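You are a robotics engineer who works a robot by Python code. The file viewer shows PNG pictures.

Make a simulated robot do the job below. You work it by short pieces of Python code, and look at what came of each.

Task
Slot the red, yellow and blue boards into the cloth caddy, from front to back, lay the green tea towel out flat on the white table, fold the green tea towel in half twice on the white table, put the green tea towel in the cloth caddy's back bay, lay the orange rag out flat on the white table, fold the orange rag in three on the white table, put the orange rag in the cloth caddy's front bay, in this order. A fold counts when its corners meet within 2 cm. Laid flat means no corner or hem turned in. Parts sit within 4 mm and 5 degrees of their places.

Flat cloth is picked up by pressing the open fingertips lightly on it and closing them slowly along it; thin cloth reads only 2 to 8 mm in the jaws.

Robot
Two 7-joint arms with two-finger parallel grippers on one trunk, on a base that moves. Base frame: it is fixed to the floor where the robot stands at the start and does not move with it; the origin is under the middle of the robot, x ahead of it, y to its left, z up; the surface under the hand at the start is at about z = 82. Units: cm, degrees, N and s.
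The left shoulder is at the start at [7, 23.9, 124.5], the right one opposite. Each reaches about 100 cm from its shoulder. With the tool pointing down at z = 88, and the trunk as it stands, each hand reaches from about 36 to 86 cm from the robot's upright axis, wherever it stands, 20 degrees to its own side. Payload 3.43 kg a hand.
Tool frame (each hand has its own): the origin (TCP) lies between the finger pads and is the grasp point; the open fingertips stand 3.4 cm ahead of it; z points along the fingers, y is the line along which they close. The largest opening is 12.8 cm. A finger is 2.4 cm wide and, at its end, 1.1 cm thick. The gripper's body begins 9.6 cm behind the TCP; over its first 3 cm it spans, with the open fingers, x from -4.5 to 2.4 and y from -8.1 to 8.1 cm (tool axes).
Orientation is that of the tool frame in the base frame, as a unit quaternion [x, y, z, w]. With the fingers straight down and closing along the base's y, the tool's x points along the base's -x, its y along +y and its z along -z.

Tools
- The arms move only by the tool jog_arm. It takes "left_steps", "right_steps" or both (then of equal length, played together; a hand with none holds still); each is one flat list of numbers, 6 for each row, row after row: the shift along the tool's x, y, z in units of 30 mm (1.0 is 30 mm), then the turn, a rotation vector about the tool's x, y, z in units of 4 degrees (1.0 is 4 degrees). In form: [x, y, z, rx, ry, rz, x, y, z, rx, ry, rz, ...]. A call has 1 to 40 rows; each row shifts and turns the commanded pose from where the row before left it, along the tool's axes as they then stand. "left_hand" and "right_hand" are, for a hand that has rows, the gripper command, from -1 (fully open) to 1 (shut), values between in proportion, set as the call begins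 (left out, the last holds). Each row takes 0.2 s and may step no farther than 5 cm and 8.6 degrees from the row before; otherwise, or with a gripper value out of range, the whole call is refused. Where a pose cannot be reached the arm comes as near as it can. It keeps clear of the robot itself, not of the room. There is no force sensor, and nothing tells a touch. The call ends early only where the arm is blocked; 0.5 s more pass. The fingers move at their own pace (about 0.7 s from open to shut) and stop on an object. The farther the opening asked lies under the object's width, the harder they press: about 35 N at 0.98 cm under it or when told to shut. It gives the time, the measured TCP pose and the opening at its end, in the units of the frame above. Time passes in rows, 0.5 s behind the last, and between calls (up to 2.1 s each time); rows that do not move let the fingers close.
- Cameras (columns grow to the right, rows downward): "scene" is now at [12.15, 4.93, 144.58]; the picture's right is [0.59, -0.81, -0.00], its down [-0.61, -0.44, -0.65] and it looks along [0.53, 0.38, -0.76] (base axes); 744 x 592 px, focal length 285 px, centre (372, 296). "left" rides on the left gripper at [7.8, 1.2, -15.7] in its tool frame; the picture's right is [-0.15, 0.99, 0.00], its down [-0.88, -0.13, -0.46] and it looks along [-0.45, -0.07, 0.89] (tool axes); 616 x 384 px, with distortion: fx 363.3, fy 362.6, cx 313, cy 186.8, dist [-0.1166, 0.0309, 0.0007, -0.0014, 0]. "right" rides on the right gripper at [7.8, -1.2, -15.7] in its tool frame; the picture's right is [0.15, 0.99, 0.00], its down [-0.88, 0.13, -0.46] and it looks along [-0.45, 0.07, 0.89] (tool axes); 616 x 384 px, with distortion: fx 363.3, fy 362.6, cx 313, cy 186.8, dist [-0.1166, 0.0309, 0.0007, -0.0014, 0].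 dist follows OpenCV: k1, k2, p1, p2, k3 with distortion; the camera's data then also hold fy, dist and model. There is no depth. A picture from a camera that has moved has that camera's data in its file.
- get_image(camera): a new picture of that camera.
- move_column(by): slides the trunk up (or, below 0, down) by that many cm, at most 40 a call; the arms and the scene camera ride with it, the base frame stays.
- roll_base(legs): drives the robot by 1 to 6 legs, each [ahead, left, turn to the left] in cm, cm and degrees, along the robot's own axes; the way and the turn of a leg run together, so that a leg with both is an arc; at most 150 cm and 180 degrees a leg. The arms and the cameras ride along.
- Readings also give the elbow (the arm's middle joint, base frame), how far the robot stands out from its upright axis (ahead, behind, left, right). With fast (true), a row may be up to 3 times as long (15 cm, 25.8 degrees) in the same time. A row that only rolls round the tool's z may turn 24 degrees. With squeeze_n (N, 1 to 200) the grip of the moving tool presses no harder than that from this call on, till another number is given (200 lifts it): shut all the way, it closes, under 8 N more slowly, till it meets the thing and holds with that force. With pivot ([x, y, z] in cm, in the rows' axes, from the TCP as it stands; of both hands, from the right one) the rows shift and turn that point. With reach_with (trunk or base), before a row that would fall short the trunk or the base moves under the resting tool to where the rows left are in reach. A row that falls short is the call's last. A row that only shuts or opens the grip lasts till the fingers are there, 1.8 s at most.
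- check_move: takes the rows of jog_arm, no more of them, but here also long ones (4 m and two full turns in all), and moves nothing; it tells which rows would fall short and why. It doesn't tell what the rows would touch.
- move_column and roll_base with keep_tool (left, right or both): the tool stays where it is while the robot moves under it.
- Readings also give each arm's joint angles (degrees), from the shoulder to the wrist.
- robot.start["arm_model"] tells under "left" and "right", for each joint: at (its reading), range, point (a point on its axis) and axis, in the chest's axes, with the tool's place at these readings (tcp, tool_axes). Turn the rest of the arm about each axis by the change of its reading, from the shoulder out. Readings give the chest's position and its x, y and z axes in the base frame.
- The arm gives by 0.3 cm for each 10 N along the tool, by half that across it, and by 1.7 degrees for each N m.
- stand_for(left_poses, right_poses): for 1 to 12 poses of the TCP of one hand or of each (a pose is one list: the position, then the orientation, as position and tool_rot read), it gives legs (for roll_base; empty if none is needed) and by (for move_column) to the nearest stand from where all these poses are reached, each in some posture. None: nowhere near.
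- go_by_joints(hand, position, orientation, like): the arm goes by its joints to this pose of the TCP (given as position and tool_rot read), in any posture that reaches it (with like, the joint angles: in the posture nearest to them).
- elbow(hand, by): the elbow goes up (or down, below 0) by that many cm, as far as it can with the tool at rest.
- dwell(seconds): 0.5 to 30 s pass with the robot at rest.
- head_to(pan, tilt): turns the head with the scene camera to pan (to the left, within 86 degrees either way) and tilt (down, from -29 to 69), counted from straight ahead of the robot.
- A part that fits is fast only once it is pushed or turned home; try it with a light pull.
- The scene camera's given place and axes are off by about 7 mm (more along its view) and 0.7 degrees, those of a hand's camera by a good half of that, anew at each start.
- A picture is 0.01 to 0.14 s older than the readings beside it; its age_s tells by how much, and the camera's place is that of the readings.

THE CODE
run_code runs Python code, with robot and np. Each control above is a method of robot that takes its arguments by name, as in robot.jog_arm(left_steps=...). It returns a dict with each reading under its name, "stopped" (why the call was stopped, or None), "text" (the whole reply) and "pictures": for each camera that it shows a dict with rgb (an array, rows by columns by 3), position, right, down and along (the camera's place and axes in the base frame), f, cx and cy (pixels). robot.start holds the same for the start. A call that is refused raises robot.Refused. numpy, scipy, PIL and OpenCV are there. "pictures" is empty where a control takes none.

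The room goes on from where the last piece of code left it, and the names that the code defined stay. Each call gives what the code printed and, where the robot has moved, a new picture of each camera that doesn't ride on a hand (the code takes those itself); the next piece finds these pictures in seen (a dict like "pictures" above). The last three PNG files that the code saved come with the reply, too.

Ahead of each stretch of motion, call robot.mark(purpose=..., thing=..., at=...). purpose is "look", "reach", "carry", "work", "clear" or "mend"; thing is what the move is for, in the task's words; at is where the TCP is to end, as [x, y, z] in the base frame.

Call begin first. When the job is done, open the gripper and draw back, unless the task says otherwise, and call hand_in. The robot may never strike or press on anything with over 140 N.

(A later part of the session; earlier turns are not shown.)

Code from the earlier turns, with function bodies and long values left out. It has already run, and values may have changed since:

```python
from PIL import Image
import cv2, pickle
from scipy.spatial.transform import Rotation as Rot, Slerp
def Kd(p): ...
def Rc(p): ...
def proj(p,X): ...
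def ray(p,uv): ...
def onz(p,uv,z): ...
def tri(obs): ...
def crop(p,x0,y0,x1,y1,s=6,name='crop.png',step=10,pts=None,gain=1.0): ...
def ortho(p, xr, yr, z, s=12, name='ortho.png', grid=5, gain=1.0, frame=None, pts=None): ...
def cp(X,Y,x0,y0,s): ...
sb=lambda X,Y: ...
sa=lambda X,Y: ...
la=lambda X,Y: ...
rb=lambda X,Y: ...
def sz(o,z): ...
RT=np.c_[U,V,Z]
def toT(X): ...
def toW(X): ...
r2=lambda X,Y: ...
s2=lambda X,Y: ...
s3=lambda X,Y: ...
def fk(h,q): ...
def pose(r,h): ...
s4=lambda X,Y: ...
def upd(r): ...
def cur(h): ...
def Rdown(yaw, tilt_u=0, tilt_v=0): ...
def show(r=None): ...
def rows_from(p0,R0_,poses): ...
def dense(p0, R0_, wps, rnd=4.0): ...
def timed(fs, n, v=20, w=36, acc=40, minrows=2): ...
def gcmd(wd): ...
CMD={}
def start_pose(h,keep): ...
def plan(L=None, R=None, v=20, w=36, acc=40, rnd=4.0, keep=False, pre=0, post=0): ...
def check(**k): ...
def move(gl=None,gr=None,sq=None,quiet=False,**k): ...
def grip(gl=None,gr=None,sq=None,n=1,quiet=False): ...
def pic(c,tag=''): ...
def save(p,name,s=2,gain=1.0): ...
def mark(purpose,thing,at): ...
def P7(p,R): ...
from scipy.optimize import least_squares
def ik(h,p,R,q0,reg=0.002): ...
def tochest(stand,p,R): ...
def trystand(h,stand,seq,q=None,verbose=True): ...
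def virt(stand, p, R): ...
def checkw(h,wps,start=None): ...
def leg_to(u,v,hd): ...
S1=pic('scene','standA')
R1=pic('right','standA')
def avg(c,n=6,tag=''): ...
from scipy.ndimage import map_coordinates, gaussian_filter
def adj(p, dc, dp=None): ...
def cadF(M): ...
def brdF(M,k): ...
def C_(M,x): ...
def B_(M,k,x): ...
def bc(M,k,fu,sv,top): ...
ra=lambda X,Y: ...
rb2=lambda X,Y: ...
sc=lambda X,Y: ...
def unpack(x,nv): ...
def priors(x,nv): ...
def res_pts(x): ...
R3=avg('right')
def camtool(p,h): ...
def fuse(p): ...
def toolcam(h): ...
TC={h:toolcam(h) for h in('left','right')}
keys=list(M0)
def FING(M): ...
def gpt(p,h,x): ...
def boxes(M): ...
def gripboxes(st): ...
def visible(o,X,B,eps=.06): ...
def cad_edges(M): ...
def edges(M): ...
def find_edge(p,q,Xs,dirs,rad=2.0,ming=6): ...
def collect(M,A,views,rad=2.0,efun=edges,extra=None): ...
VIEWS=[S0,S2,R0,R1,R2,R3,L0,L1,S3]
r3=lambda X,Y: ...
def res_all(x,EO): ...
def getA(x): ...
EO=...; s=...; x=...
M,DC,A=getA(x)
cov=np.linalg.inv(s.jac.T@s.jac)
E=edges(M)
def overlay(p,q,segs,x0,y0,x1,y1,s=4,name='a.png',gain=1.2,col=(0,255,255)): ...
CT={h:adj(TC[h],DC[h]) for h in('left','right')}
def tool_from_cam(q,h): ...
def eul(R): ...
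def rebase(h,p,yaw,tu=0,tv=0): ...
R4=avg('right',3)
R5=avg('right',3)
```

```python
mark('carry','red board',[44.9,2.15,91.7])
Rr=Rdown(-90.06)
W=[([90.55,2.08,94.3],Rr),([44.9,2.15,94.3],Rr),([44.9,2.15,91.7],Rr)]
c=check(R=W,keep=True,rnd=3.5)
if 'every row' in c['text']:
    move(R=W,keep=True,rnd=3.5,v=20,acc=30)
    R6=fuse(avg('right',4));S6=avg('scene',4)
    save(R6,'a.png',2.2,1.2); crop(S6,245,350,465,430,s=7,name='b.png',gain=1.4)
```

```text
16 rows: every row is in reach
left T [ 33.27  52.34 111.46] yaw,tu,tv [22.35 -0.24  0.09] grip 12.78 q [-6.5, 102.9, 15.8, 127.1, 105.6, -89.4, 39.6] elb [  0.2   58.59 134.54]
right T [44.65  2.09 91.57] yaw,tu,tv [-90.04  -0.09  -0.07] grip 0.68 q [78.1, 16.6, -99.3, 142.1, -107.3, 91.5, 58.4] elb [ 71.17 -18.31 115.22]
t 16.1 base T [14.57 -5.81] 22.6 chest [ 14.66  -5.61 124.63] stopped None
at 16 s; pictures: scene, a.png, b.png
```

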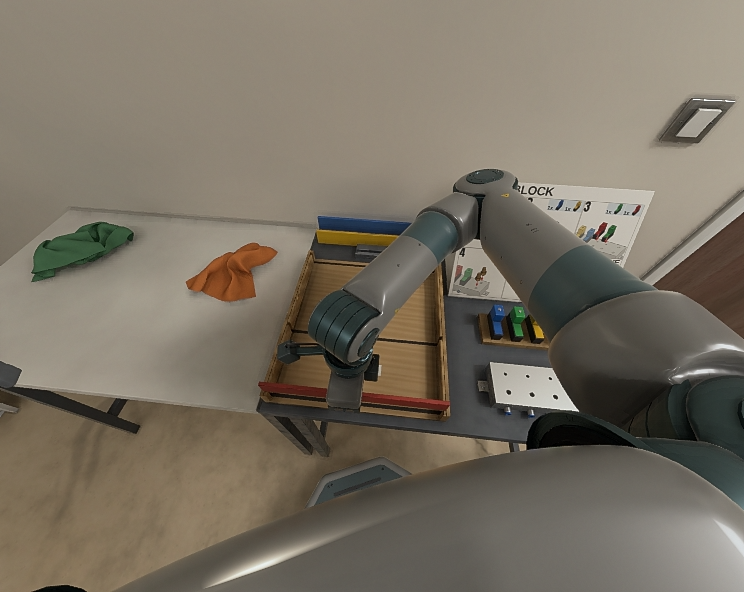

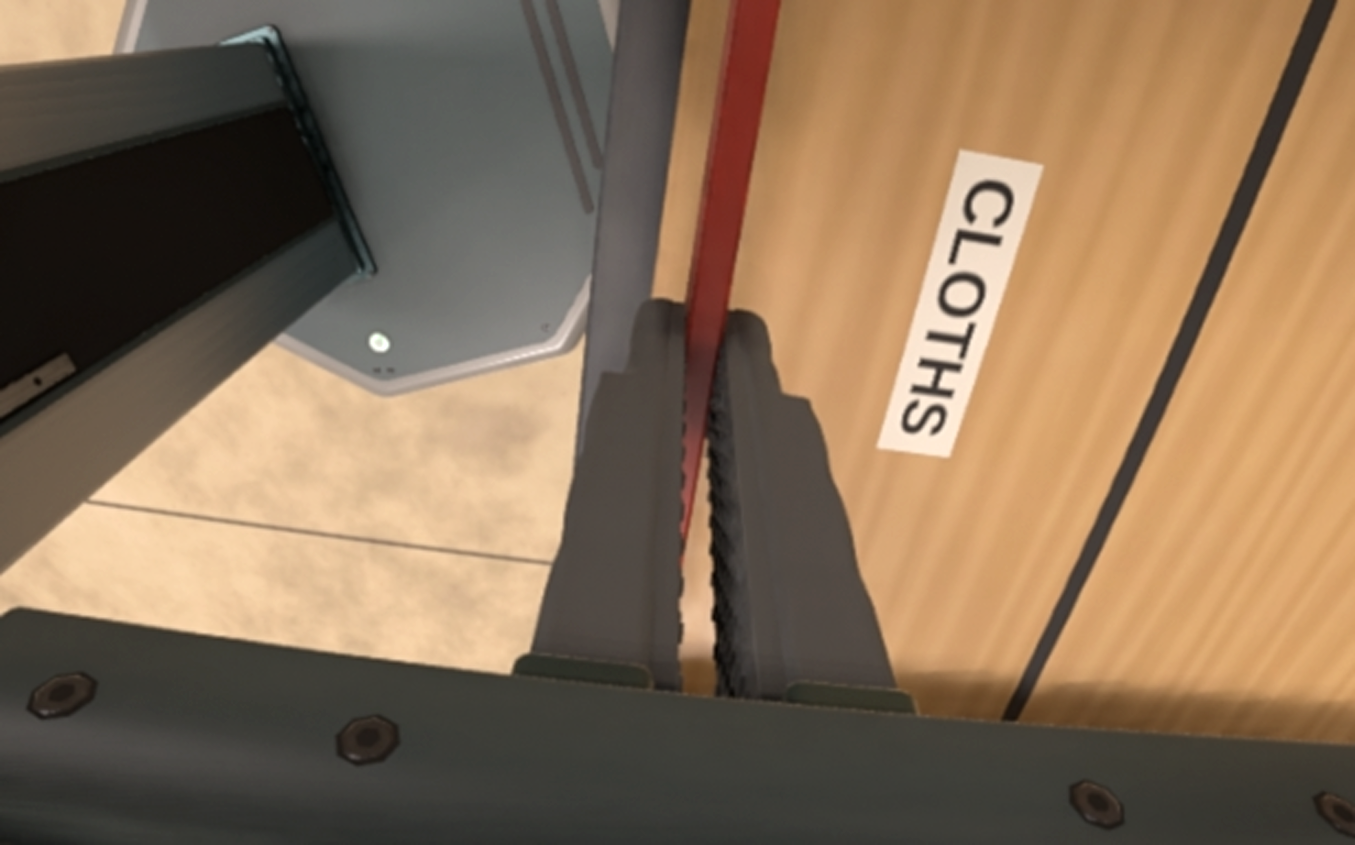

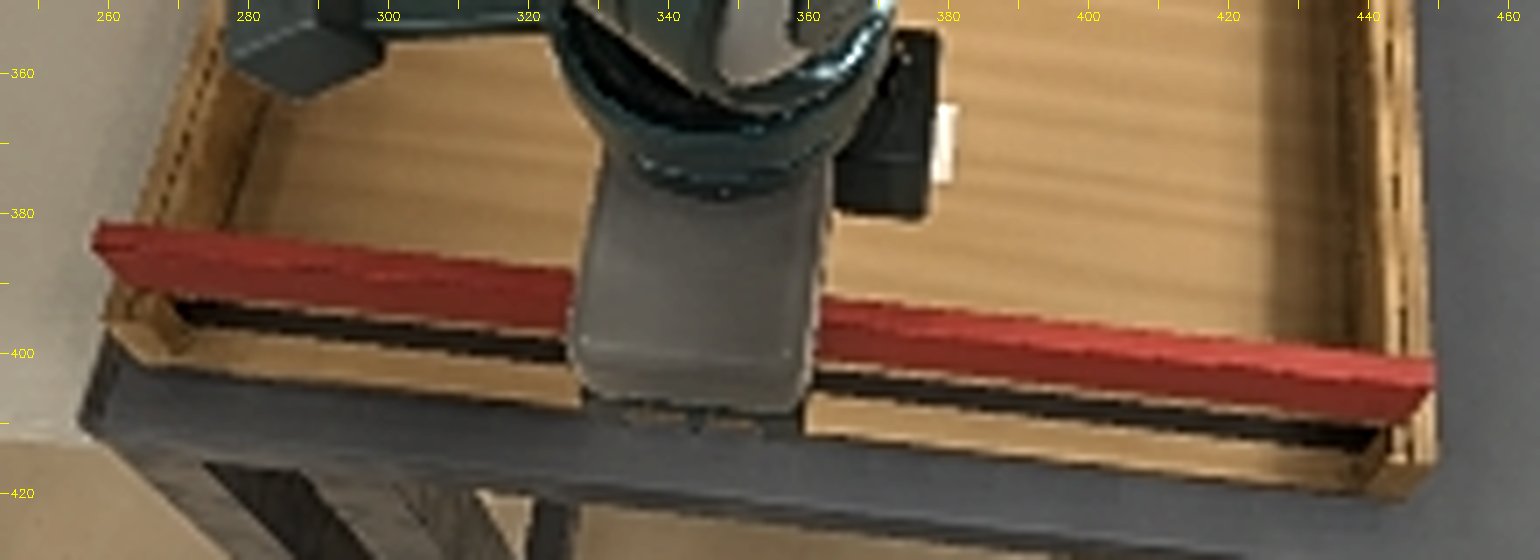

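```python
MB=dict(M); DCB={k:v.copy() for k,v in DC.items()}
def fit_view(p,efun,B,rad=(3,1.5),verbose=True,sig=(.12,.12,.12,.15,.15,.15),skip=()):
    dp=np.zeros(6); E=efun(MB)
    for rd in rad:
        q=adj(p,DCB[p['cam']],dp); EO=[e for e in collect(MB,[q],[p],rad=rd,efun=efun,extra=B) if e[1] not in skip]
        def rs(d):
            q=adj(p,DCB[p['cam']],d); r=[d/np.array(sig)]
            for i,k,s,uv,nv in EO:
                a,b=E[k]; r.append(((proj(q,a+s[:,None]*(b-a))-uv)*nv).sum(1)/(0.15*np.sqrt(max(len(s),4)/2)))
            return np.concatenate(r)
        dp=least_squares(rs,dp,loss='cauchy',f_scale=1).x
    q=adj(p,DCB[p['cam']],dp)
    if verbose: print(p['cam'],'dp',dp,' '.join('%s:%.2f/%.2f(%d)'%(k,np.median(e),np.std(e),len(e)) for j,k,s_,uv,nv in EO for e in [((proj(q,E[k][0]+s_[:,None]*(E[k][1]-E[k][0]))-uv)*nv).sum(1)]))
    return q
def armboxes(st,h='right'):
    Rch=np.array(st['chest axes']).T; c=np.array(st['chest position']); tcp,Rt,pts=fk(h,st[h+'_joint angles']); pw=c+pts@Rch.T; B=[]
    for a,b,r in((pw[1],pw[3],8),(pw[3],pw[5],6.5),(pw[5],pw[6],5.5)):
        d=b-a;L=np.linalg.norm(d);d/=L; e=np.cross(d,[.1,.2,1]);e/=np.linalg.norm(e); R=np.c_[d,e,np.cross(d,e)]
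        B.append((R,a,[-r*.8,-r,-r],[L+r*.8,r,r]))
    a,R=pose(st,h); B.append((R,a,[-4,-4,-22],[4,4,-13])); B.append((R,a,[3,-4,-21],[12,4,-14.0]))
    return B
def heldbox(k,b):
    # b: u,v,zbottom,yaw,tu,tv in the table frame
    R=RT@Rot.from_euler('zxy',b[3:6],degrees=True).as_matrix(); H=MB[k+'z']-MB['zb']
    return (R,toW(b[:3]),[-MB['t']/2,-MB['L']/2,0],[MB['t']/2,MB['L']/2,H])
def held_edges(k,b,cam):
    R,t,lo,hi=heldbox(k,b); f=lambda x:np.array(x,float)@R.T+t; T_,l,H=hi; E={}
    E['top+']=f([[T_,-l+.5,H],[T_,l-.5,H]])
    if cam=='scene':
        E['bot-']=f([[-T_,-l+.5,0],[-T_,l-.5,0]])
        for g in(-1,1): E['end%+d'%g]=f([[-T_,g*l,.5],[-T_,g*l,H-.4]])
    else: E['bot-']=f([[-T_,-l+.5,0],[-T_,l-.5,0]])
    return E
def cadboxes(placed):
    return boxes(MB)[:11]+list(placed)
def measure(k,Ph,Ps,b0,placed=(),skip=()):
    b=np.array(b0,float); B=cadboxes(placed)+[heldbox(k,b)]
    qs=fit_view(Ps,cad_edges,B+armboxes(Ps['state']),rad=(2,1.2),skip=skip); qh=fit_view(Ph,cad_edges,B,rad=(4,1.5),skip=skip)
    a,R=tool_from_cam(qh,'right'); print('tool from cam',toT(a),eul(R))
    for rd in(2.5,1.5):
        EO=[]
        for p,q,BB in((Ps,qs,armboxes(Ps['state'])),(Ph,qh,[])):
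            EO+=[(q,p['cam'])+e[1:] for e in collect(MB,[q],[p],rad=rd*(1 if p is Ps else 1.5),efun=lambda M:held_edges(k,b,p['cam']),extra=[heldbox(k,b)]+BB+list(placed))]
        def rs(x,parts=False):
            r=[(x-b0)/np.array([.3,.3,.12,.4,.2,.3])]
            for q,c,n,s,uv,nv in EO:
                a_,b_=held_edges(k,x,c)[n]; e=((proj(q,a_+s[:,None]*(b_-a_))-uv)*nv).sum(1)
                if parts: print('  ',c,n,len(e),'%.2f/%.2f'%(np.median(e),np.std(e)),end=';')
                r.append(e/((0.15 if c=='scene' else .4)*np.sqrt(max(len(s),4)/2)))
            return np.concatenate(r)
        so=least_squares(rs,b,loss='cauchy',f_scale=1); b=so.x
    rs(b,True); print('\nboard',b,'sd',np.sqrt(np.diag(np.linalg.inv(so.jac.T@so.jac))))
    return b,qs,qh
def slot(s): return toT(C_(MB,[s,0,MB['zf']]))
print('slot',slot(0),MB['psi'])
b,qs,qh=measure('r',R6,S6,np.array([44.8,2.15,86.75,-0.05,0,0]))
overlay(S6,qs,list(held_edges('r',b,'scene').values())+list(cad_edges(MB).values()),245,370,465,430,s=7,name='b.png')
```

```text
slot [44.89  2.15 82.6 ] -0.06502023314563098
scene dp [ 0.01 -0.01 -0.01  0.01 -0.02 -0.03] strip0-1:0.02/0.11(24) strip0+1:-0.05/0.16(24) strip1-1:-0.06/0.01(2) strip1+1:0.02/0.10(2) wall-1:0.06/0.29(20) wall+1:-0.02/0.09(6)
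right dp [ 0.01 -0.01  0.13 -0.03  0.08  0.13] strip0-1:1.17/0.07(6) strip1-1:0.10/0.10(26) strip1+1:-0.03/0.08(26) labv-1:0.04/0.05(3) labv+1:-0.00/0.04(3) lu0:-0.00/0.06(9) lu1:-0.09/0.08(9)
tool from cam [44.64  2.13 91.48] [-90.1   -0.03  -0.2 ]
   scene top+ 25 -0.09/0.17;   scene bot- 25 0.08/0.24;   scene end-1 3 -0.05/0.01;   scene end+1 3 0.64/0.18;   right bot- 6 -0.24/0.05;
board [44.68  2.24 85.96 -0.01 -0.01  2.64] sd [0.02 0.05 0.13 0.1  0.2  0.72]
at 16 s; pictures: b.png
```

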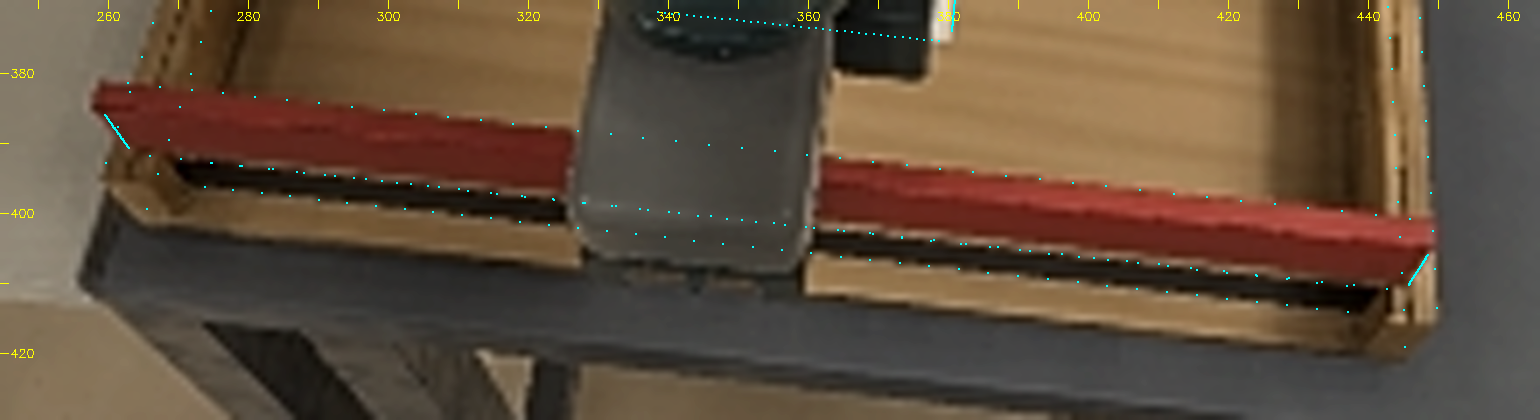

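```python
CH={'r':1,'y':2,'b':0}
def signed_edges(p,q,E,ctr,ch,B,rad):
    out=[];o=q['position'];im=p['rgb'][...,ch].astype(float);BB=B+gripboxes(p['state'])
    for k,(a,b) in E.items():
        n=max(4,int(np.linalg.norm(b-a)/.8)); s=(np.arange(n)+.5)/n; Xs=a+s[:,None]*(b-a); d=(b-a)/np.linalg.norm(b-a)
        c=(Xs-o)@Rc(q).T; v=visible(o,Xs,BB)&(c[:,2]>0.6*np.linalg.norm(c,axis=1))
        if v.sum()<2: continue
        Xs=Xs[v];s=s[v]; uv=proj(q,Xs); tv=proj(q,Xs+d*.05)-uv; tv/=np.linalg.norm(tv,axis=1,keepdims=True); nv=np.c_[-tv[:,1],tv[:,0]]
        inn=ctr-Xs; inn-=np.outer(inn@d,d); inn/=np.linalg.norm(inn,axis=1,keepdims=True)
        nv*=-np.sign(((proj(q,Xs+inn*.1)-uv)*nv).sum(1))[:,None]
        ts=np.arange(-rad-.75,rad+.76,.25); pr=0
        for aa in(-.7,0,.7):
            S=uv[:,None,:]+ts[None,:,None]*nv[:,None,:]+aa*tv[:,None,:]; pr=pr+map_coordinates(im,[S[...,1],S[...,0]],order=3,mode='nearest')/3
        g=pr[:,4:]-pr[:,:-4]; tg=ts[2:-2]; i=g.argmax(1); ok=(i>0)&(i<len(tg)-1); i=np.clip(i,1,len(tg)-2); nn=np.arange(len(uv)); a_,b_,c_=g[nn,i-1],g[nn,i],g[nn,i+1]
        off=tg[i]+.125*(a_-c_)/np.minimum(a_-2*b_+c_,-1e-6); ok&=(b_>4)&(uv[:,1]>3)&(uv[:,1]<im.shape[0]-4)
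        if ok.sum()>=2: out.append((k,s[ok],(uv+off[:,None]*nv)[ok],nv[ok]))
    return out
def measure(k,Ph,Ps,zoff,voff=0,placed=(),skip=(),tvoff=0):
    a,R=pose(Ph['state'],'right'); b=np.r_[toT(a)+[0,voff,-zoff],0,0,0]; B=cadboxes(placed)+[heldbox(k,b)]
    qs=fit_view(Ps,cad_edges,B+armboxes(Ps['state']),rad=(2,1.2),skip=skip); qh=fit_view(Ph,cad_edges,B,rad=(4,1.5),skip=skip)
    a,R=tool_from_cam(qh,'right'); e=eul(R); print('tool from cam',toT(a),e)
    b0=np.r_[toT(a+R@[0,0,zoff])+[0,voff,0],e[0]+90,e[1],e[2]]; b=b0.copy(); print('prior',b0)
    for rd in(2.0,1.2):
        EO=[]; Rb,tb,lo,hi=heldbox(k,b); ctr=tb+Rb@[0,0,hi[2]/2]
        for p,q,BB in((Ps,qs,armboxes(Ps['state'])),(Ph,qh,[])):
            EO+=[(q,p['cam'])+e for e in signed_edges(p,q,held_edges(k,b,p['cam']),ctr,CH[k],[heldbox(k,b)]+BB+list(placed),rd*(1 if p is Ps else 2))]
        def rs(x,parts=False):
            r=[(x-b0)/np.array([.15,.2,.12,.25,.2,.3])]
            for q,c,n,s,uv,nv in EO:
                a_,b_=held_edges(k,x,c)[n]; e=((proj(q,a_+s[:,None]*(b_-a_))-uv)*nv).sum(1)
                if parts: print('  ',c,n,len(e),'%.2f/%.2f'%(np.median(e),np.std(e)),end=';')
                e=e/((0.15 if c=='scene' else .6)*np.sqrt(max(len(s),4)/2)); r.append(np.sign(e)*np.sqrt(np.log1p(e*e)))
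            return np.concatenate(r)
        so=least_squares(rs,b); b=so.x
    rs(b,True); print('\nboard',b,'sd',np.sqrt(np.diag(np.linalg.inv(so.jac.T@so.jac))))
    return b,qs,qh
b,qs,qh=measure('r',R6,S6,4.85,0.05)
overlay(S6,qs,list(held_edges('r',b,'scene').values())+list(cad_edges(MB).values()),245,370,465,430,s=7,name='b.png')
```

```text
scene dp [ 0.01 -0.    0.01  0.02 -0.02 -0.04] strip0-1:0.03/0.11(24) strip0+1:-0.06/0.16(24) strip1-1:-0.06/0.01(2) strip1+1:0.03/0.10(2) wall-1:0.06/0.29(21) wall+1:-0.01/0.11(7)
right dp [0.01 0.03 0.1  0.03 0.06 0.07] strip1-1:0.09/0.10(26) strip1+1:-0.04/0.08(26) labv-1:-0.02/0.04(3) labv+1:0.04/0.04(3) lu0:0.05/0.05(9) lu1:-0.06/0.07(9)
tool from cam [44.64  2.13 91.52] [-90.06   0.03  -0.14]
prior [44.65  2.18 86.67 -0.06  0.03 -0.14]
   scene top+ 25 0.22/0.19;   scene bot- 30 0.28/0.29;   scene end-1 4 0.12/0.10;   scene end+1 4 0.16/0.02;   right top+ 8 0.47/0.10;   right bot- 7 -0.28/0.06;
board [44.68  2.28 86.63  0.02  0.   -0.54] sd [0.02 0.04 0.07 0.09 0.19 0.24]
at 16 s; pictures: b.png
```

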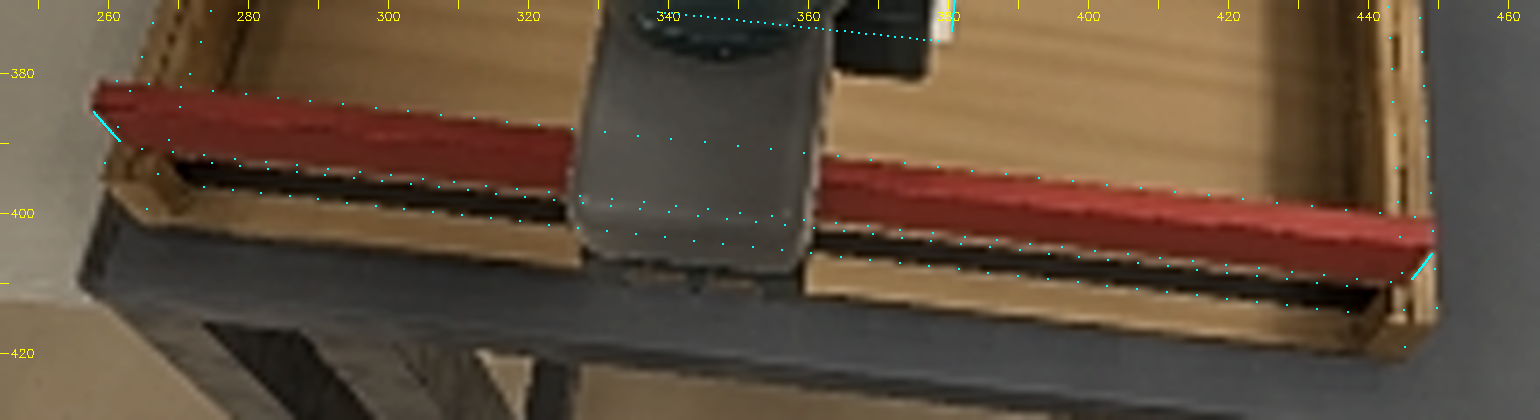

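```python
def rel(h,d,dyaw=0,dtu=0,dtv=0):
    p,R=CMD[h]; return (toT(p)+np.array(d,float), RT@Rot.from_euler('zxy',[dyaw,dtu,dtv],degrees=True).as_matrix()@RT.T@R)
mark('carry','red board',[44.9,2.15,87.4])
move(R=[rel('right',[.22,-.11,-.2],-.05),rel('right',[.22,-.11,-1.35],-.05)],keep=True,v=2,acc=6,rnd=0.1)
R7=fuse(avg('right',3));S7=avg('scene',4)
b,qs,qh=measure('r',R7,S7,4.87,0.14)
crop(S7,245,370,465,430,s=7,name='b.png',gain=1.4);
```

```text
left T [ 33.26  52.34 111.47] yaw,tu,tv [22.35 -0.24  0.09] grip 12.78 q [-6.5, 102.9, 15.8, 127.1, 105.6, -89.3, 39.6] elb [ -0.1   58.83 134.78]
right T [44.76  2.11 90.17] yaw,tu,tv [-90.04   0.16  -0.01] grip 0.68 q [76.7, 17.5, -100.5, 141.1, -109.4, 90.9, 56.9] elb [ 71.32 -19.31 114.41]
t 17.7 base T [14.57 -5.81] 22.6 chest [ 14.62  -5.61 124.64] stopped None
scene dp [ 0.   -0.    0.01  0.01 -0.01 -0.03] strip0-1:0.04/0.15(24) strip1-1:-0.10/0.14(2) wall-1:0.01/0.14(20) wall+1:-0.02/0.08(8)
right dp [ 0.08  0.05  0.1  -0.03 -0.04 -0.  ] strip1-1:0.06/0.08(24) strip1+1:-0.05/0.07(23) labv-1:0.04/0.03(3) labv+1:0.00/0.01(3) lu0:0.04/0.05(9) lu1:-0.07/0.09(9)
tool from cam [44.95  2.06 90.17] [-90.08   0.06  -0.01]
prior [44.95  2.2  85.3  -0.08  0.06 -0.01]
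   scene top+ 29 0.24/0.46;   scene bot- 31 0.49/0.35;   scene end-1 4 0.05/0.53;   scene end+1 4 0.13/0.41;   right top+ 7 0.40/0.19;   right bot- 6 -2.73/0.05;
board [44.98  2.19 85.41  0.19  0.04 -0.35] sd [0.02 0.04 0.08 0.1  0.19 0.27]
at 18 s; pictures: scene, b.png
```

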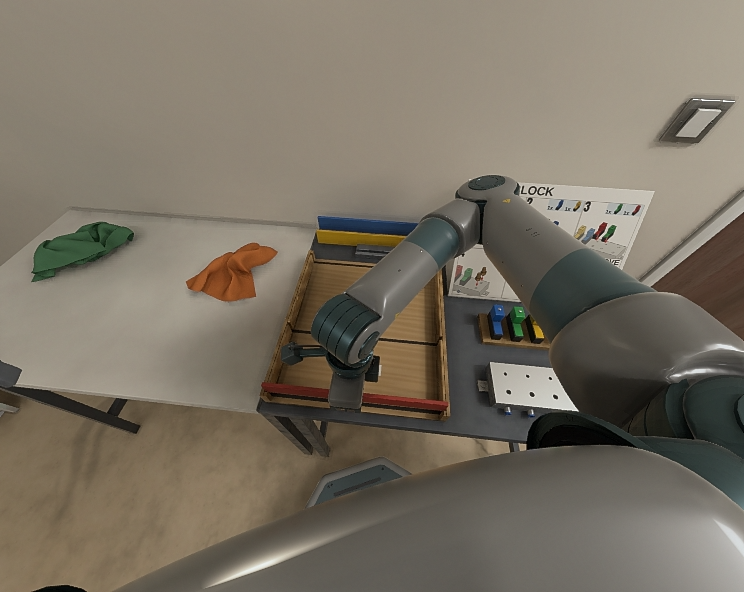

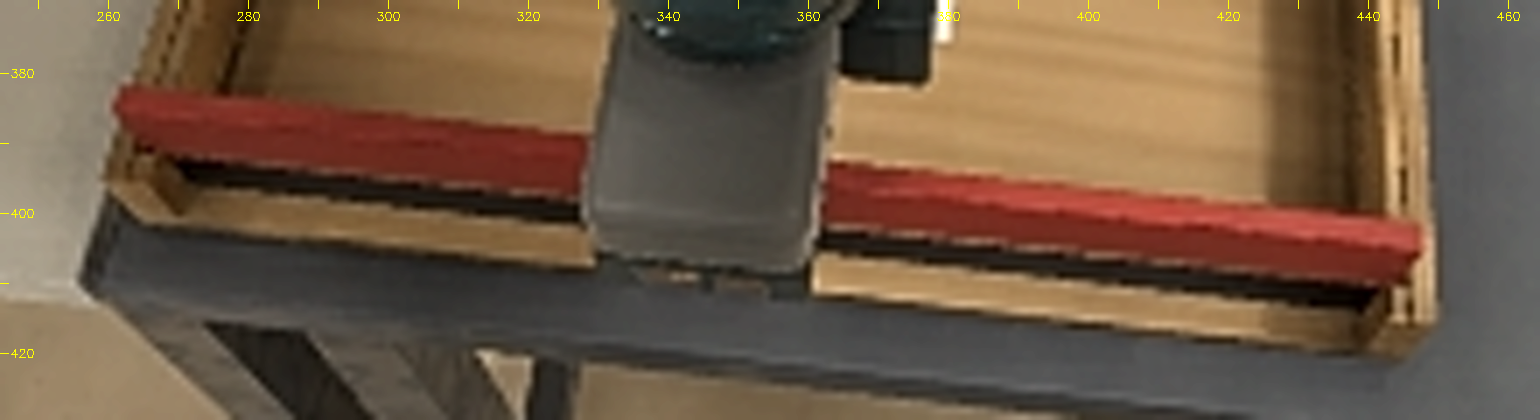

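```python
mark('work','red board',[44.9,2.15,87.4])
move(R=[rel('right',[-.03,0,-3.1])],keep=True,v=3,acc=6)
R8=fuse(avg('right',3));S8=avg('scene',4)
b,qs,qh=measure('r',R8,S8,4.87,0.14)
crop(S8,245,370,465,430,s=7,name='b.png',gain=1.4);
Image.fromarray(np.hstack([crop(R6,200,0,460,330,s=3,name='a.png',gain=1.3),crop(R8,200,0,460,330,s=3,name='a.png',gain=1.3)])).save('a.png')
```

```text
left T [ 33.28  52.18 111.33] yaw,tu,tv [22.35 -0.24  0.09] grip 12.78 q [-6.4, 103.1, 15.9, 127.0, 105.8, -89.4, 39.5] elb [ -0.03  59.1  134.75]
right T [44.77  2.05 87.56] yaw,tu,tv [-89.97   0.01   0.16] grip 0.68 q [74.7, 17.8, -103.4, 139.5, -113.4, 89.7, 55.8] elb [ 70.71 -19.55 112.48]
t 19.5 base T [14.57 -5.81] 22.6 chest [ 14.56  -5.47 124.37] stopped None
scene dp [-0.    0.    0.01 -0.   -0.    0.01] strip2-1:0.05/0.07(5) strip2+1:-0.10/0.10(6) back:0.12/0.17(7) wall-1:-0.02/0.14(19) wall+1:0.00/0.12(15)
right dp [0.04 0.02 0.11 0.07 0.1  0.1 ] strip1-1:0.12/0.07(19) strip1+1:-0.07/0.05(17) labv-1:-0.03/0.02(3) labv+1:0.02/0.01(3) lu0:0.04/0.07(9) lu1:-0.11/0.05(9)
tool from cam [44.94  2.08 87.5 ] [-90.05   0.14  -0.07]
prior [44.95  2.24 82.63 -0.05  0.14 -0.07]
   scene top+ 23 -0.18/0.30;   scene bot- 29 -0.17/0.25;   scene end-1 4 0.20/0.61;   scene end+1 3 0.68/0.45;   right top+ 7 -0.14/0.21;   right bot- 8 -0.47/0.14;
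board [44.89  2.18 82.62 -0.06  0.13  0.33] sd [0.02 0.05 0.08 0.1  0.19 0.24]
at 20 s; pictures: scene, b.png, a.png
```

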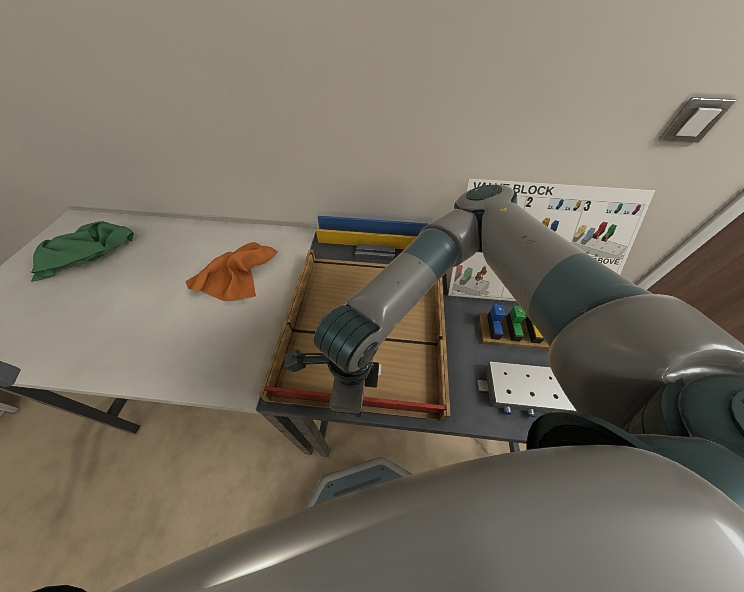

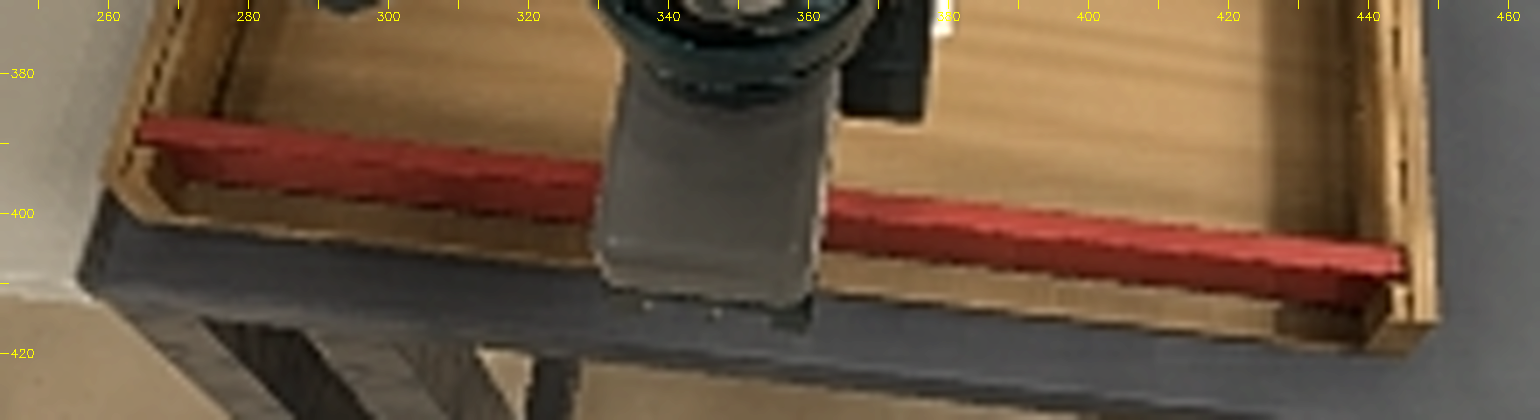

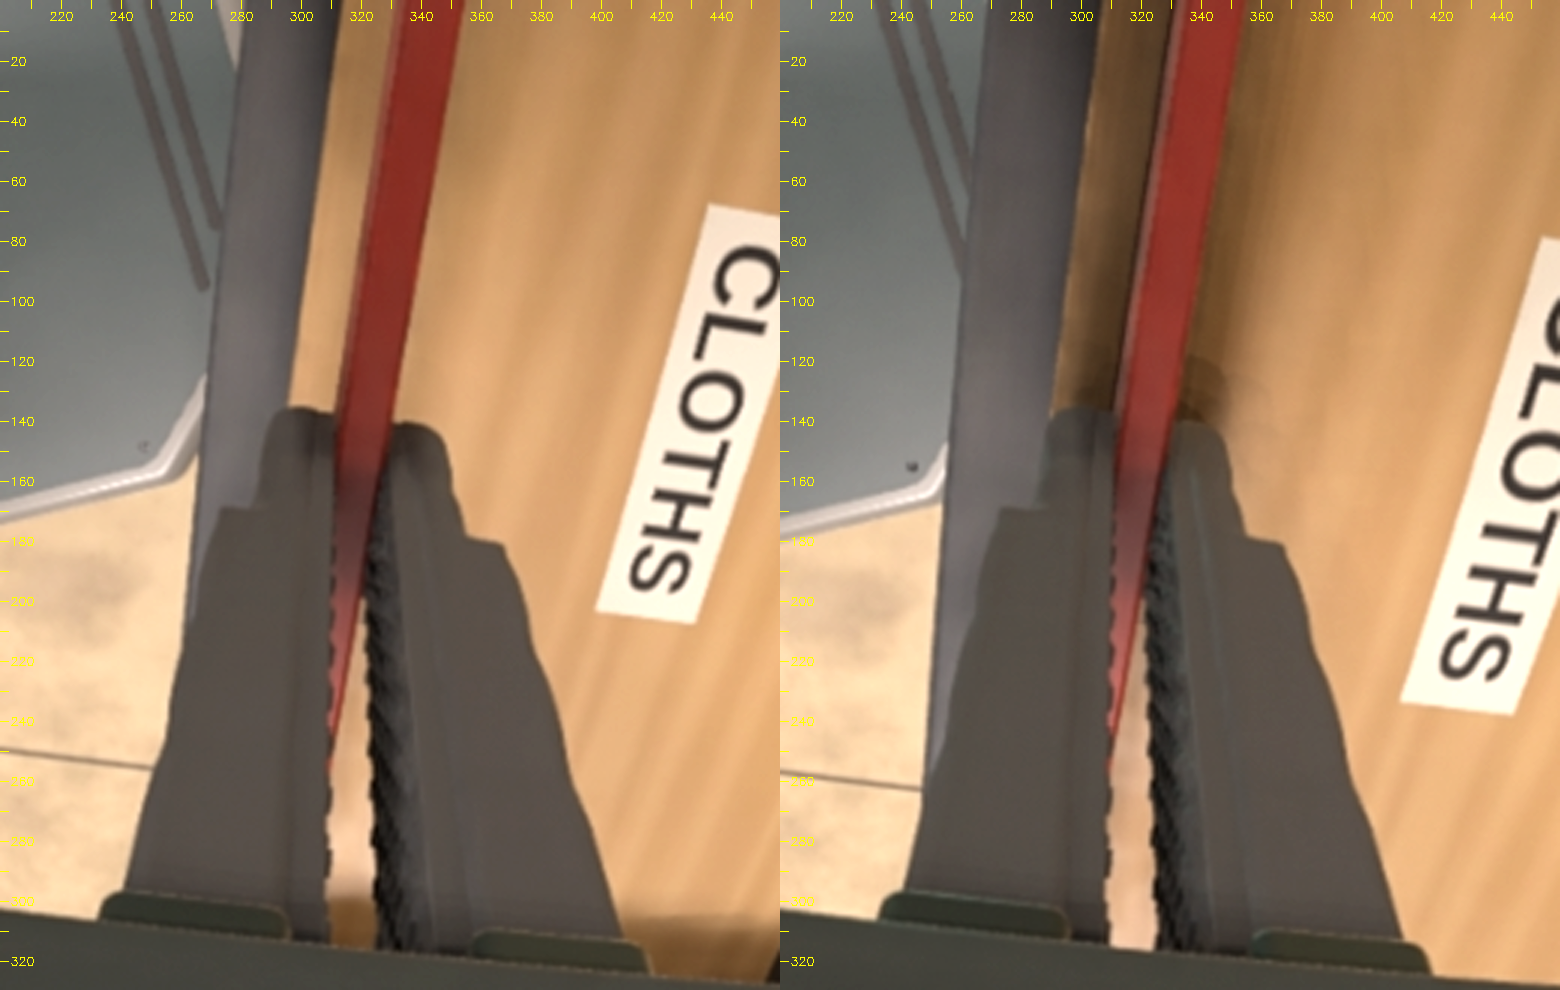

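```python
mark('work','red board',[44.9,2.15,87.7])
move(R=[rel('right',[0,0,.43+.27])],keep=True,v=2,acc=6)
R9=fuse(avg('right',3));S9=avg('scene',4)
b,qs,qh=measure('r',R9,S9,4.87,0.14)
crop(S9,245,370,465,430,s=7,name='b.png',gain=1.4);
```

```text
left T [ 33.28  52.2  111.33] yaw,tu,tv [22.35 -0.13  0.1 ] grip 12.78 q [-6.4, 103.1, 15.9, 127.0, 105.9, -89.5, 39.5] elb [ -0.03  59.1  134.75]
right T [44.81  2.03 87.72] yaw,tu,tv [-89.97   0.01   0.16] grip 0.68 q [74.9, 17.9, -103.2, 139.8, -113.1, 89.7, 55.9] elb [ 70.9  -19.62 112.78]
t 20.7 base T [14.57 -5.8 ] 22.6 chest [ 14.56  -5.42 124.33] stopped None
scene dp [-0.   -0.07  0.08 -0.03 -0.01 -0.  ] strip0-1:0.10/0.32(20) strip2-1:-0.03/0.08(5) strip2+1:-0.12/0.11(6) back:0.04/0.15(6) wall-1:-0.01/0.16(19) wall+1:-0.06/0.09(15)
right dp [-0.04 -0.05  0.09  0.1   0.07  0.08] strip1-1:0.10/0.07(19) strip1+1:-0.06/0.05(17) labv-1:-0.02/0.04(3) labv+1:0.06/0.06(3) lu0:0.00/0.05(9) lu1:-0.06/0.05(9)
tool from cam [44.95  2.01 87.63] [-90.05   0.15  -0.03]
prior [44.95  2.16 82.76 -0.05  0.15 -0.03]
   scene top+ 24 -0.28/0.47;   scene bot- 31 -0.18/0.26;   scene end-1 4 0.43/0.93;   scene end+1 3 0.84/0.55;   right top+ 7 -0.09/0.20;   right bot- 8 -0.53/0.15;
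board [44.89  2.14 82.83 -0.02  0.15  0.42] sd [0.02 0.05 0.08 0.1  0.19 0.24]
at 21 s; pictures: scene, b.png
```

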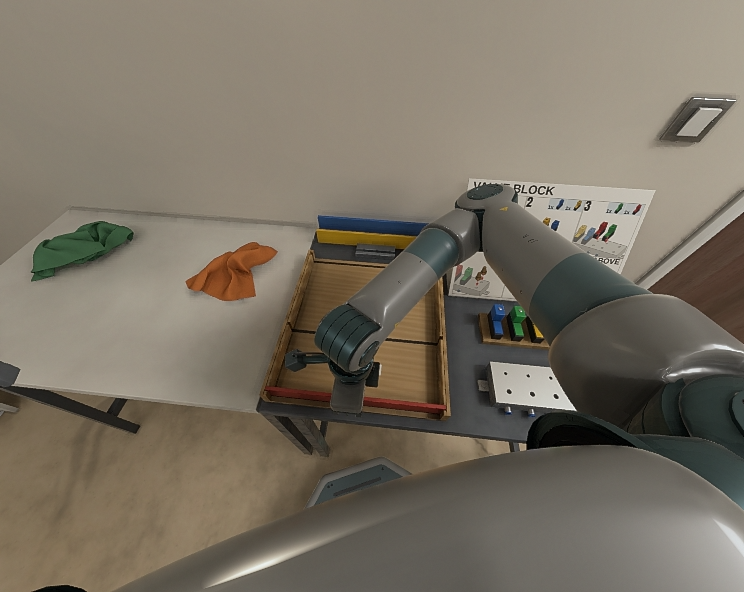

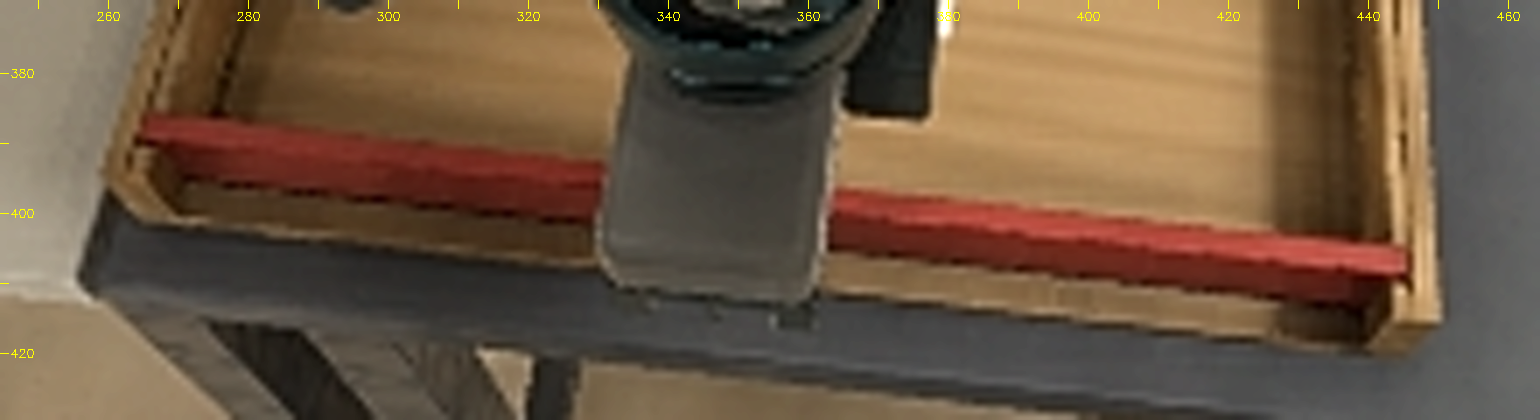

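```python
def shift(pa,pb,x0,y0,x1,y1):
    a=cv2.cvtColor(pa['rgb'],cv2.COLOR_RGB2GRAY).astype(np.float32);b=cv2.cvtColor(pb['rgb'],cv2.COLOR_RGB2GRAY).astype(np.float32)
    m=np.zeros(a.shape,np.uint8); m[y0:y1,x0:x1]=1; W=np.eye(2,3,dtype=np.float32); W[:,2]=[x0,y0]
    cc,W=cv2.findTransformECC(a[y0:y1,x0:x1].copy(),b,W,cv2.MOTION_TRANSLATION,(3,100,1e-7),None,3); return (W[:,2]-[x0,y0]).round(2),round(cc,3)
print('hand label top',shift(R8,R9,440,70,505,130),'label bottom',shift(R8,R9,400,200,470,245),'floor',shift(R8,R9,100,120,240,200),'finger',shift(R8,R9,330,130,380,200))
for nm,bx in dict(valve=(480,355,560,410),towel=(30,215,135,285),rag=(180,235,280,305),cadFR=(425,395,455,422),cadFL=(255,375,290,405),cadBL=(295,240,325,275),boardend=(430,400,446,412),cadmid=(275,315,305,345)).items(): print(nm,shift(S8,S9,*bx),shift(S6,S8,*bx) if nm in('valve','towel','rag','cadBL') else '')
X=C_(MB,[[8,4,82.6],[8,-4,82.6]]); q2=dict(qh); q2['position']=qh['position']+[0,0,.27]; print('expected if free',proj(q2,X)-proj(qh,X))
```

```text
hand label top (array([-0.53, -1.85]), 0.998) label bottom (array([-0.28, -2.03]), 0.999) floor (array([ 0.42, -0.53]), 1.0) finger (array([-0.08, -0.12]), 0.999)
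valve (array([0.29, 0.01]), 0.999) (array([-0.16, -0.56]), 0.987)
towel (array([-0.18, -0.21]), 0.999) (array([-0.18, -0.4 ]), 0.998)
rag (array([ 0.  , -0.14]), 0.999) (array([-0.28, -0.48]), 0.988)
cadFR (array([ 0.28, -0.07]), 0.989) 
cadFL (array([ 0.02, -0.08]), 0.996) 
cadBL (array([ 0.08, -0.15]), 0.999) (array([-0.04, -0.42]), 0.993)
boardend (array([ 0.38, -0.15]), 0.987) 
cadmid (array([ 0.05, -0.08]), 0.996) 
expected if free [[-1.84 -1.17]
 [-1.14 -2.24]]
at 21 s; pictures: none, as the robot has not moved
```

```python
def relmotion(pa,pb,qa,z,mask):
    ga=gaussian_filter(pa['rgb'].astype(float).mean(2),1.0); gb=gaussian_filter(pb['rgb'].astype(float).mean(2),1.0)
    ga-=gaussian_filter(ga,6); gb-=gaussian_filter(gb,6)
    vv,uu=np.nonzero(mask); X=onz(qa,np.c_[uu,vv],z); ia=ga[vv,uu]
    def rs(d):
        q=adj(qa,d[:6]); uv=proj(q,X); return np.r_[map_coordinates(gb,[uv[:,1],uv[:,0]],order=1,mode='nearest')*d[6]-ia, d[3:6]*30]
    s=least_squares(rs,np.r_[np.zeros(6),1],diff_step=None,x_scale=1,loss='soft_l1',f_scale=2); q=adj(qa,s.x[:6])
    a0,R0_=tool_from_cam(qa,'right');a1,R1_=tool_from_cam(q,'right')
    return toT(a1-a0).round(3),(eul(R1_)-eul(R0_)).round(3),np.std(s.fun)
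m=np.zeros((384,616),bool); m[10:300,420:606]=True; m[10:120,375:420]=True
q8=fit_view(R8,cad_edges,cadboxes([]),verbose=False,skip=('strip0-1','strip0+1'))
np.set_printoptions(precision=3); print(relmotion(R8,R9,q8,82.6,m))
q7=fit_view(R7,cad_edges,cadboxes([]),verbose=False,skip=('strip0-1','strip0+1'))
print('edge caddy front',shift(R8,R9,285,20,315,110),'table front',shift(R8,R9,250,20,280,110))
np.set_printoptions(precision=2)
```

```text
(array([ 0.006, -0.061,  0.129]), array([-0.05 , -0.052,  0.025]), np.float64(0.6292754739727634))
edge caddy front (array([ 0.07, -0.24]), 0.996) table front (array([ 0.4 , -0.45]), 0.995)
at 21 s; pictures: none, as the robot has not moved
```

```python
np.set_printoptions(precision=3)
def relmotion2(pa,pb,qa,qb,z,mask):
    ga=gaussian_filter(pa['rgb'].astype(float).mean(2),1.0); gb=gaussian_filter(pb['rgb'].astype(float).mean(2),1.0)
    ga-=gaussian_filter(ga,6); gb-=gaussian_filter(gb,6)
    vv,uu=np.nonzero(mask); X=onz(qa,np.c_[uu,vv],z); ia=ga[vv,uu]
    uv=proj(qb,X); k=(uv[:,0]<606)&(uv[:,1]>8)&(uv[:,1]<300); X=X[k];ia=ia[k]
    def rs(d):
        q=adj(qb,d[:6]); uv=proj(q,X); return np.r_[map_coordinates(gb,[uv[:,1],uv[:,0]],order=1,mode='nearest')*d[6]-ia, d[3:6]*30]
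    s=least_squares(rs,np.r_[np.zeros(6),1],loss='soft_l1',f_scale=2); q=adj(qb,s.x[:6])
    a0,R0_=tool_from_cam(qa,'right');a1,R1_=tool_from_cam(q,'right')
    return toT(a1-a0).round(3),(eul(R1_)-eul(R0_)).round(3),np.std(s.fun)
q6=fit_view(R6,cad_edges,cadboxes([]),verbose=False,skip=('strip0-1','strip0+1'))
m=np.zeros((384,616),bool); m[10:290,415:606]=True; m[10:120,380:420]=True
print('6->7 asked -1.35',relmotion2(R6,R7,q6,q7,82.6,m))
print('7->8 asked -3.1',relmotion2(R7,R8,q7,q8,82.6,m))
np.set_printoptions(precision=2)
```

```text
6->7 asked -1.35 (array([ 0.323, -0.048, -1.359]), array([-0.066, -0.056,  0.136]), np.float64(0.7885461492258987))
7->8 asked -3.1 (array([-0.012,  0.01 , -2.666]), array([ 0.107,  0.175, -0.06 ]), np.float64(0.9981357703390278))
at 21 s; pictures: none, as the robot has not moved
```

```python
mark('work','red board',[44.9,2.15,88.7])
move(R=[rel('right',[0,0,1.0])],keep=True,v=2.5,acc=6,gr=0,sq=3,pre=1)
R10=fuse(avg('right',3));S10=avg('scene',4)
for nm,bx in dict(valve=(480,355,560,410),cadFR=(425,412,455,422),boardendR=(430,400,446,412),boardendL=(262,383,285,396)).items(): print(nm,shift(S8,S10,*bx))
crop(S10,245,370,465,430,s=7,name='b.png',gain=1.4);
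Image.fromarray(np.hstack([crop(R8,200,0,460,330,s=3,name='a.png',gain=1.3),crop(R10,200,0,460,330,s=3,name='a.png',gain=1.3)])).save('a.png')
```

```text
left T [ 33.3   52.2  111.31] yaw,tu,tv [22.35 -0.24  0.09] grip 12.78 q [-6.4, 103.1, 15.9, 127.0, 105.9, -89.5, 39.5] elb [ -0.03  59.1  134.75]
right T [44.86  2.08 88.75] yaw,tu,tv [-90.13   0.09   0.07] grip 0.79 q [75.8, 17.6, -102.1, 140.3, -111.3, 90.2, 56.4] elb [ 71.09 -19.4  113.36]
t 22.2 base T [14.57 -5.81] 22.6 chest [ 14.59  -5.44 124.34] stopped None
valve (array([0.31, 0.07]), 0.998)
cadFR (array([ 0.4 , -0.21]), 0.945)
boardendR (array([ 0.45, -1.67]), 0.925)
boardendL (array([-0.97, -1.27]), 0.887)
at 22 s; pictures: scene, b.png, a.png
```

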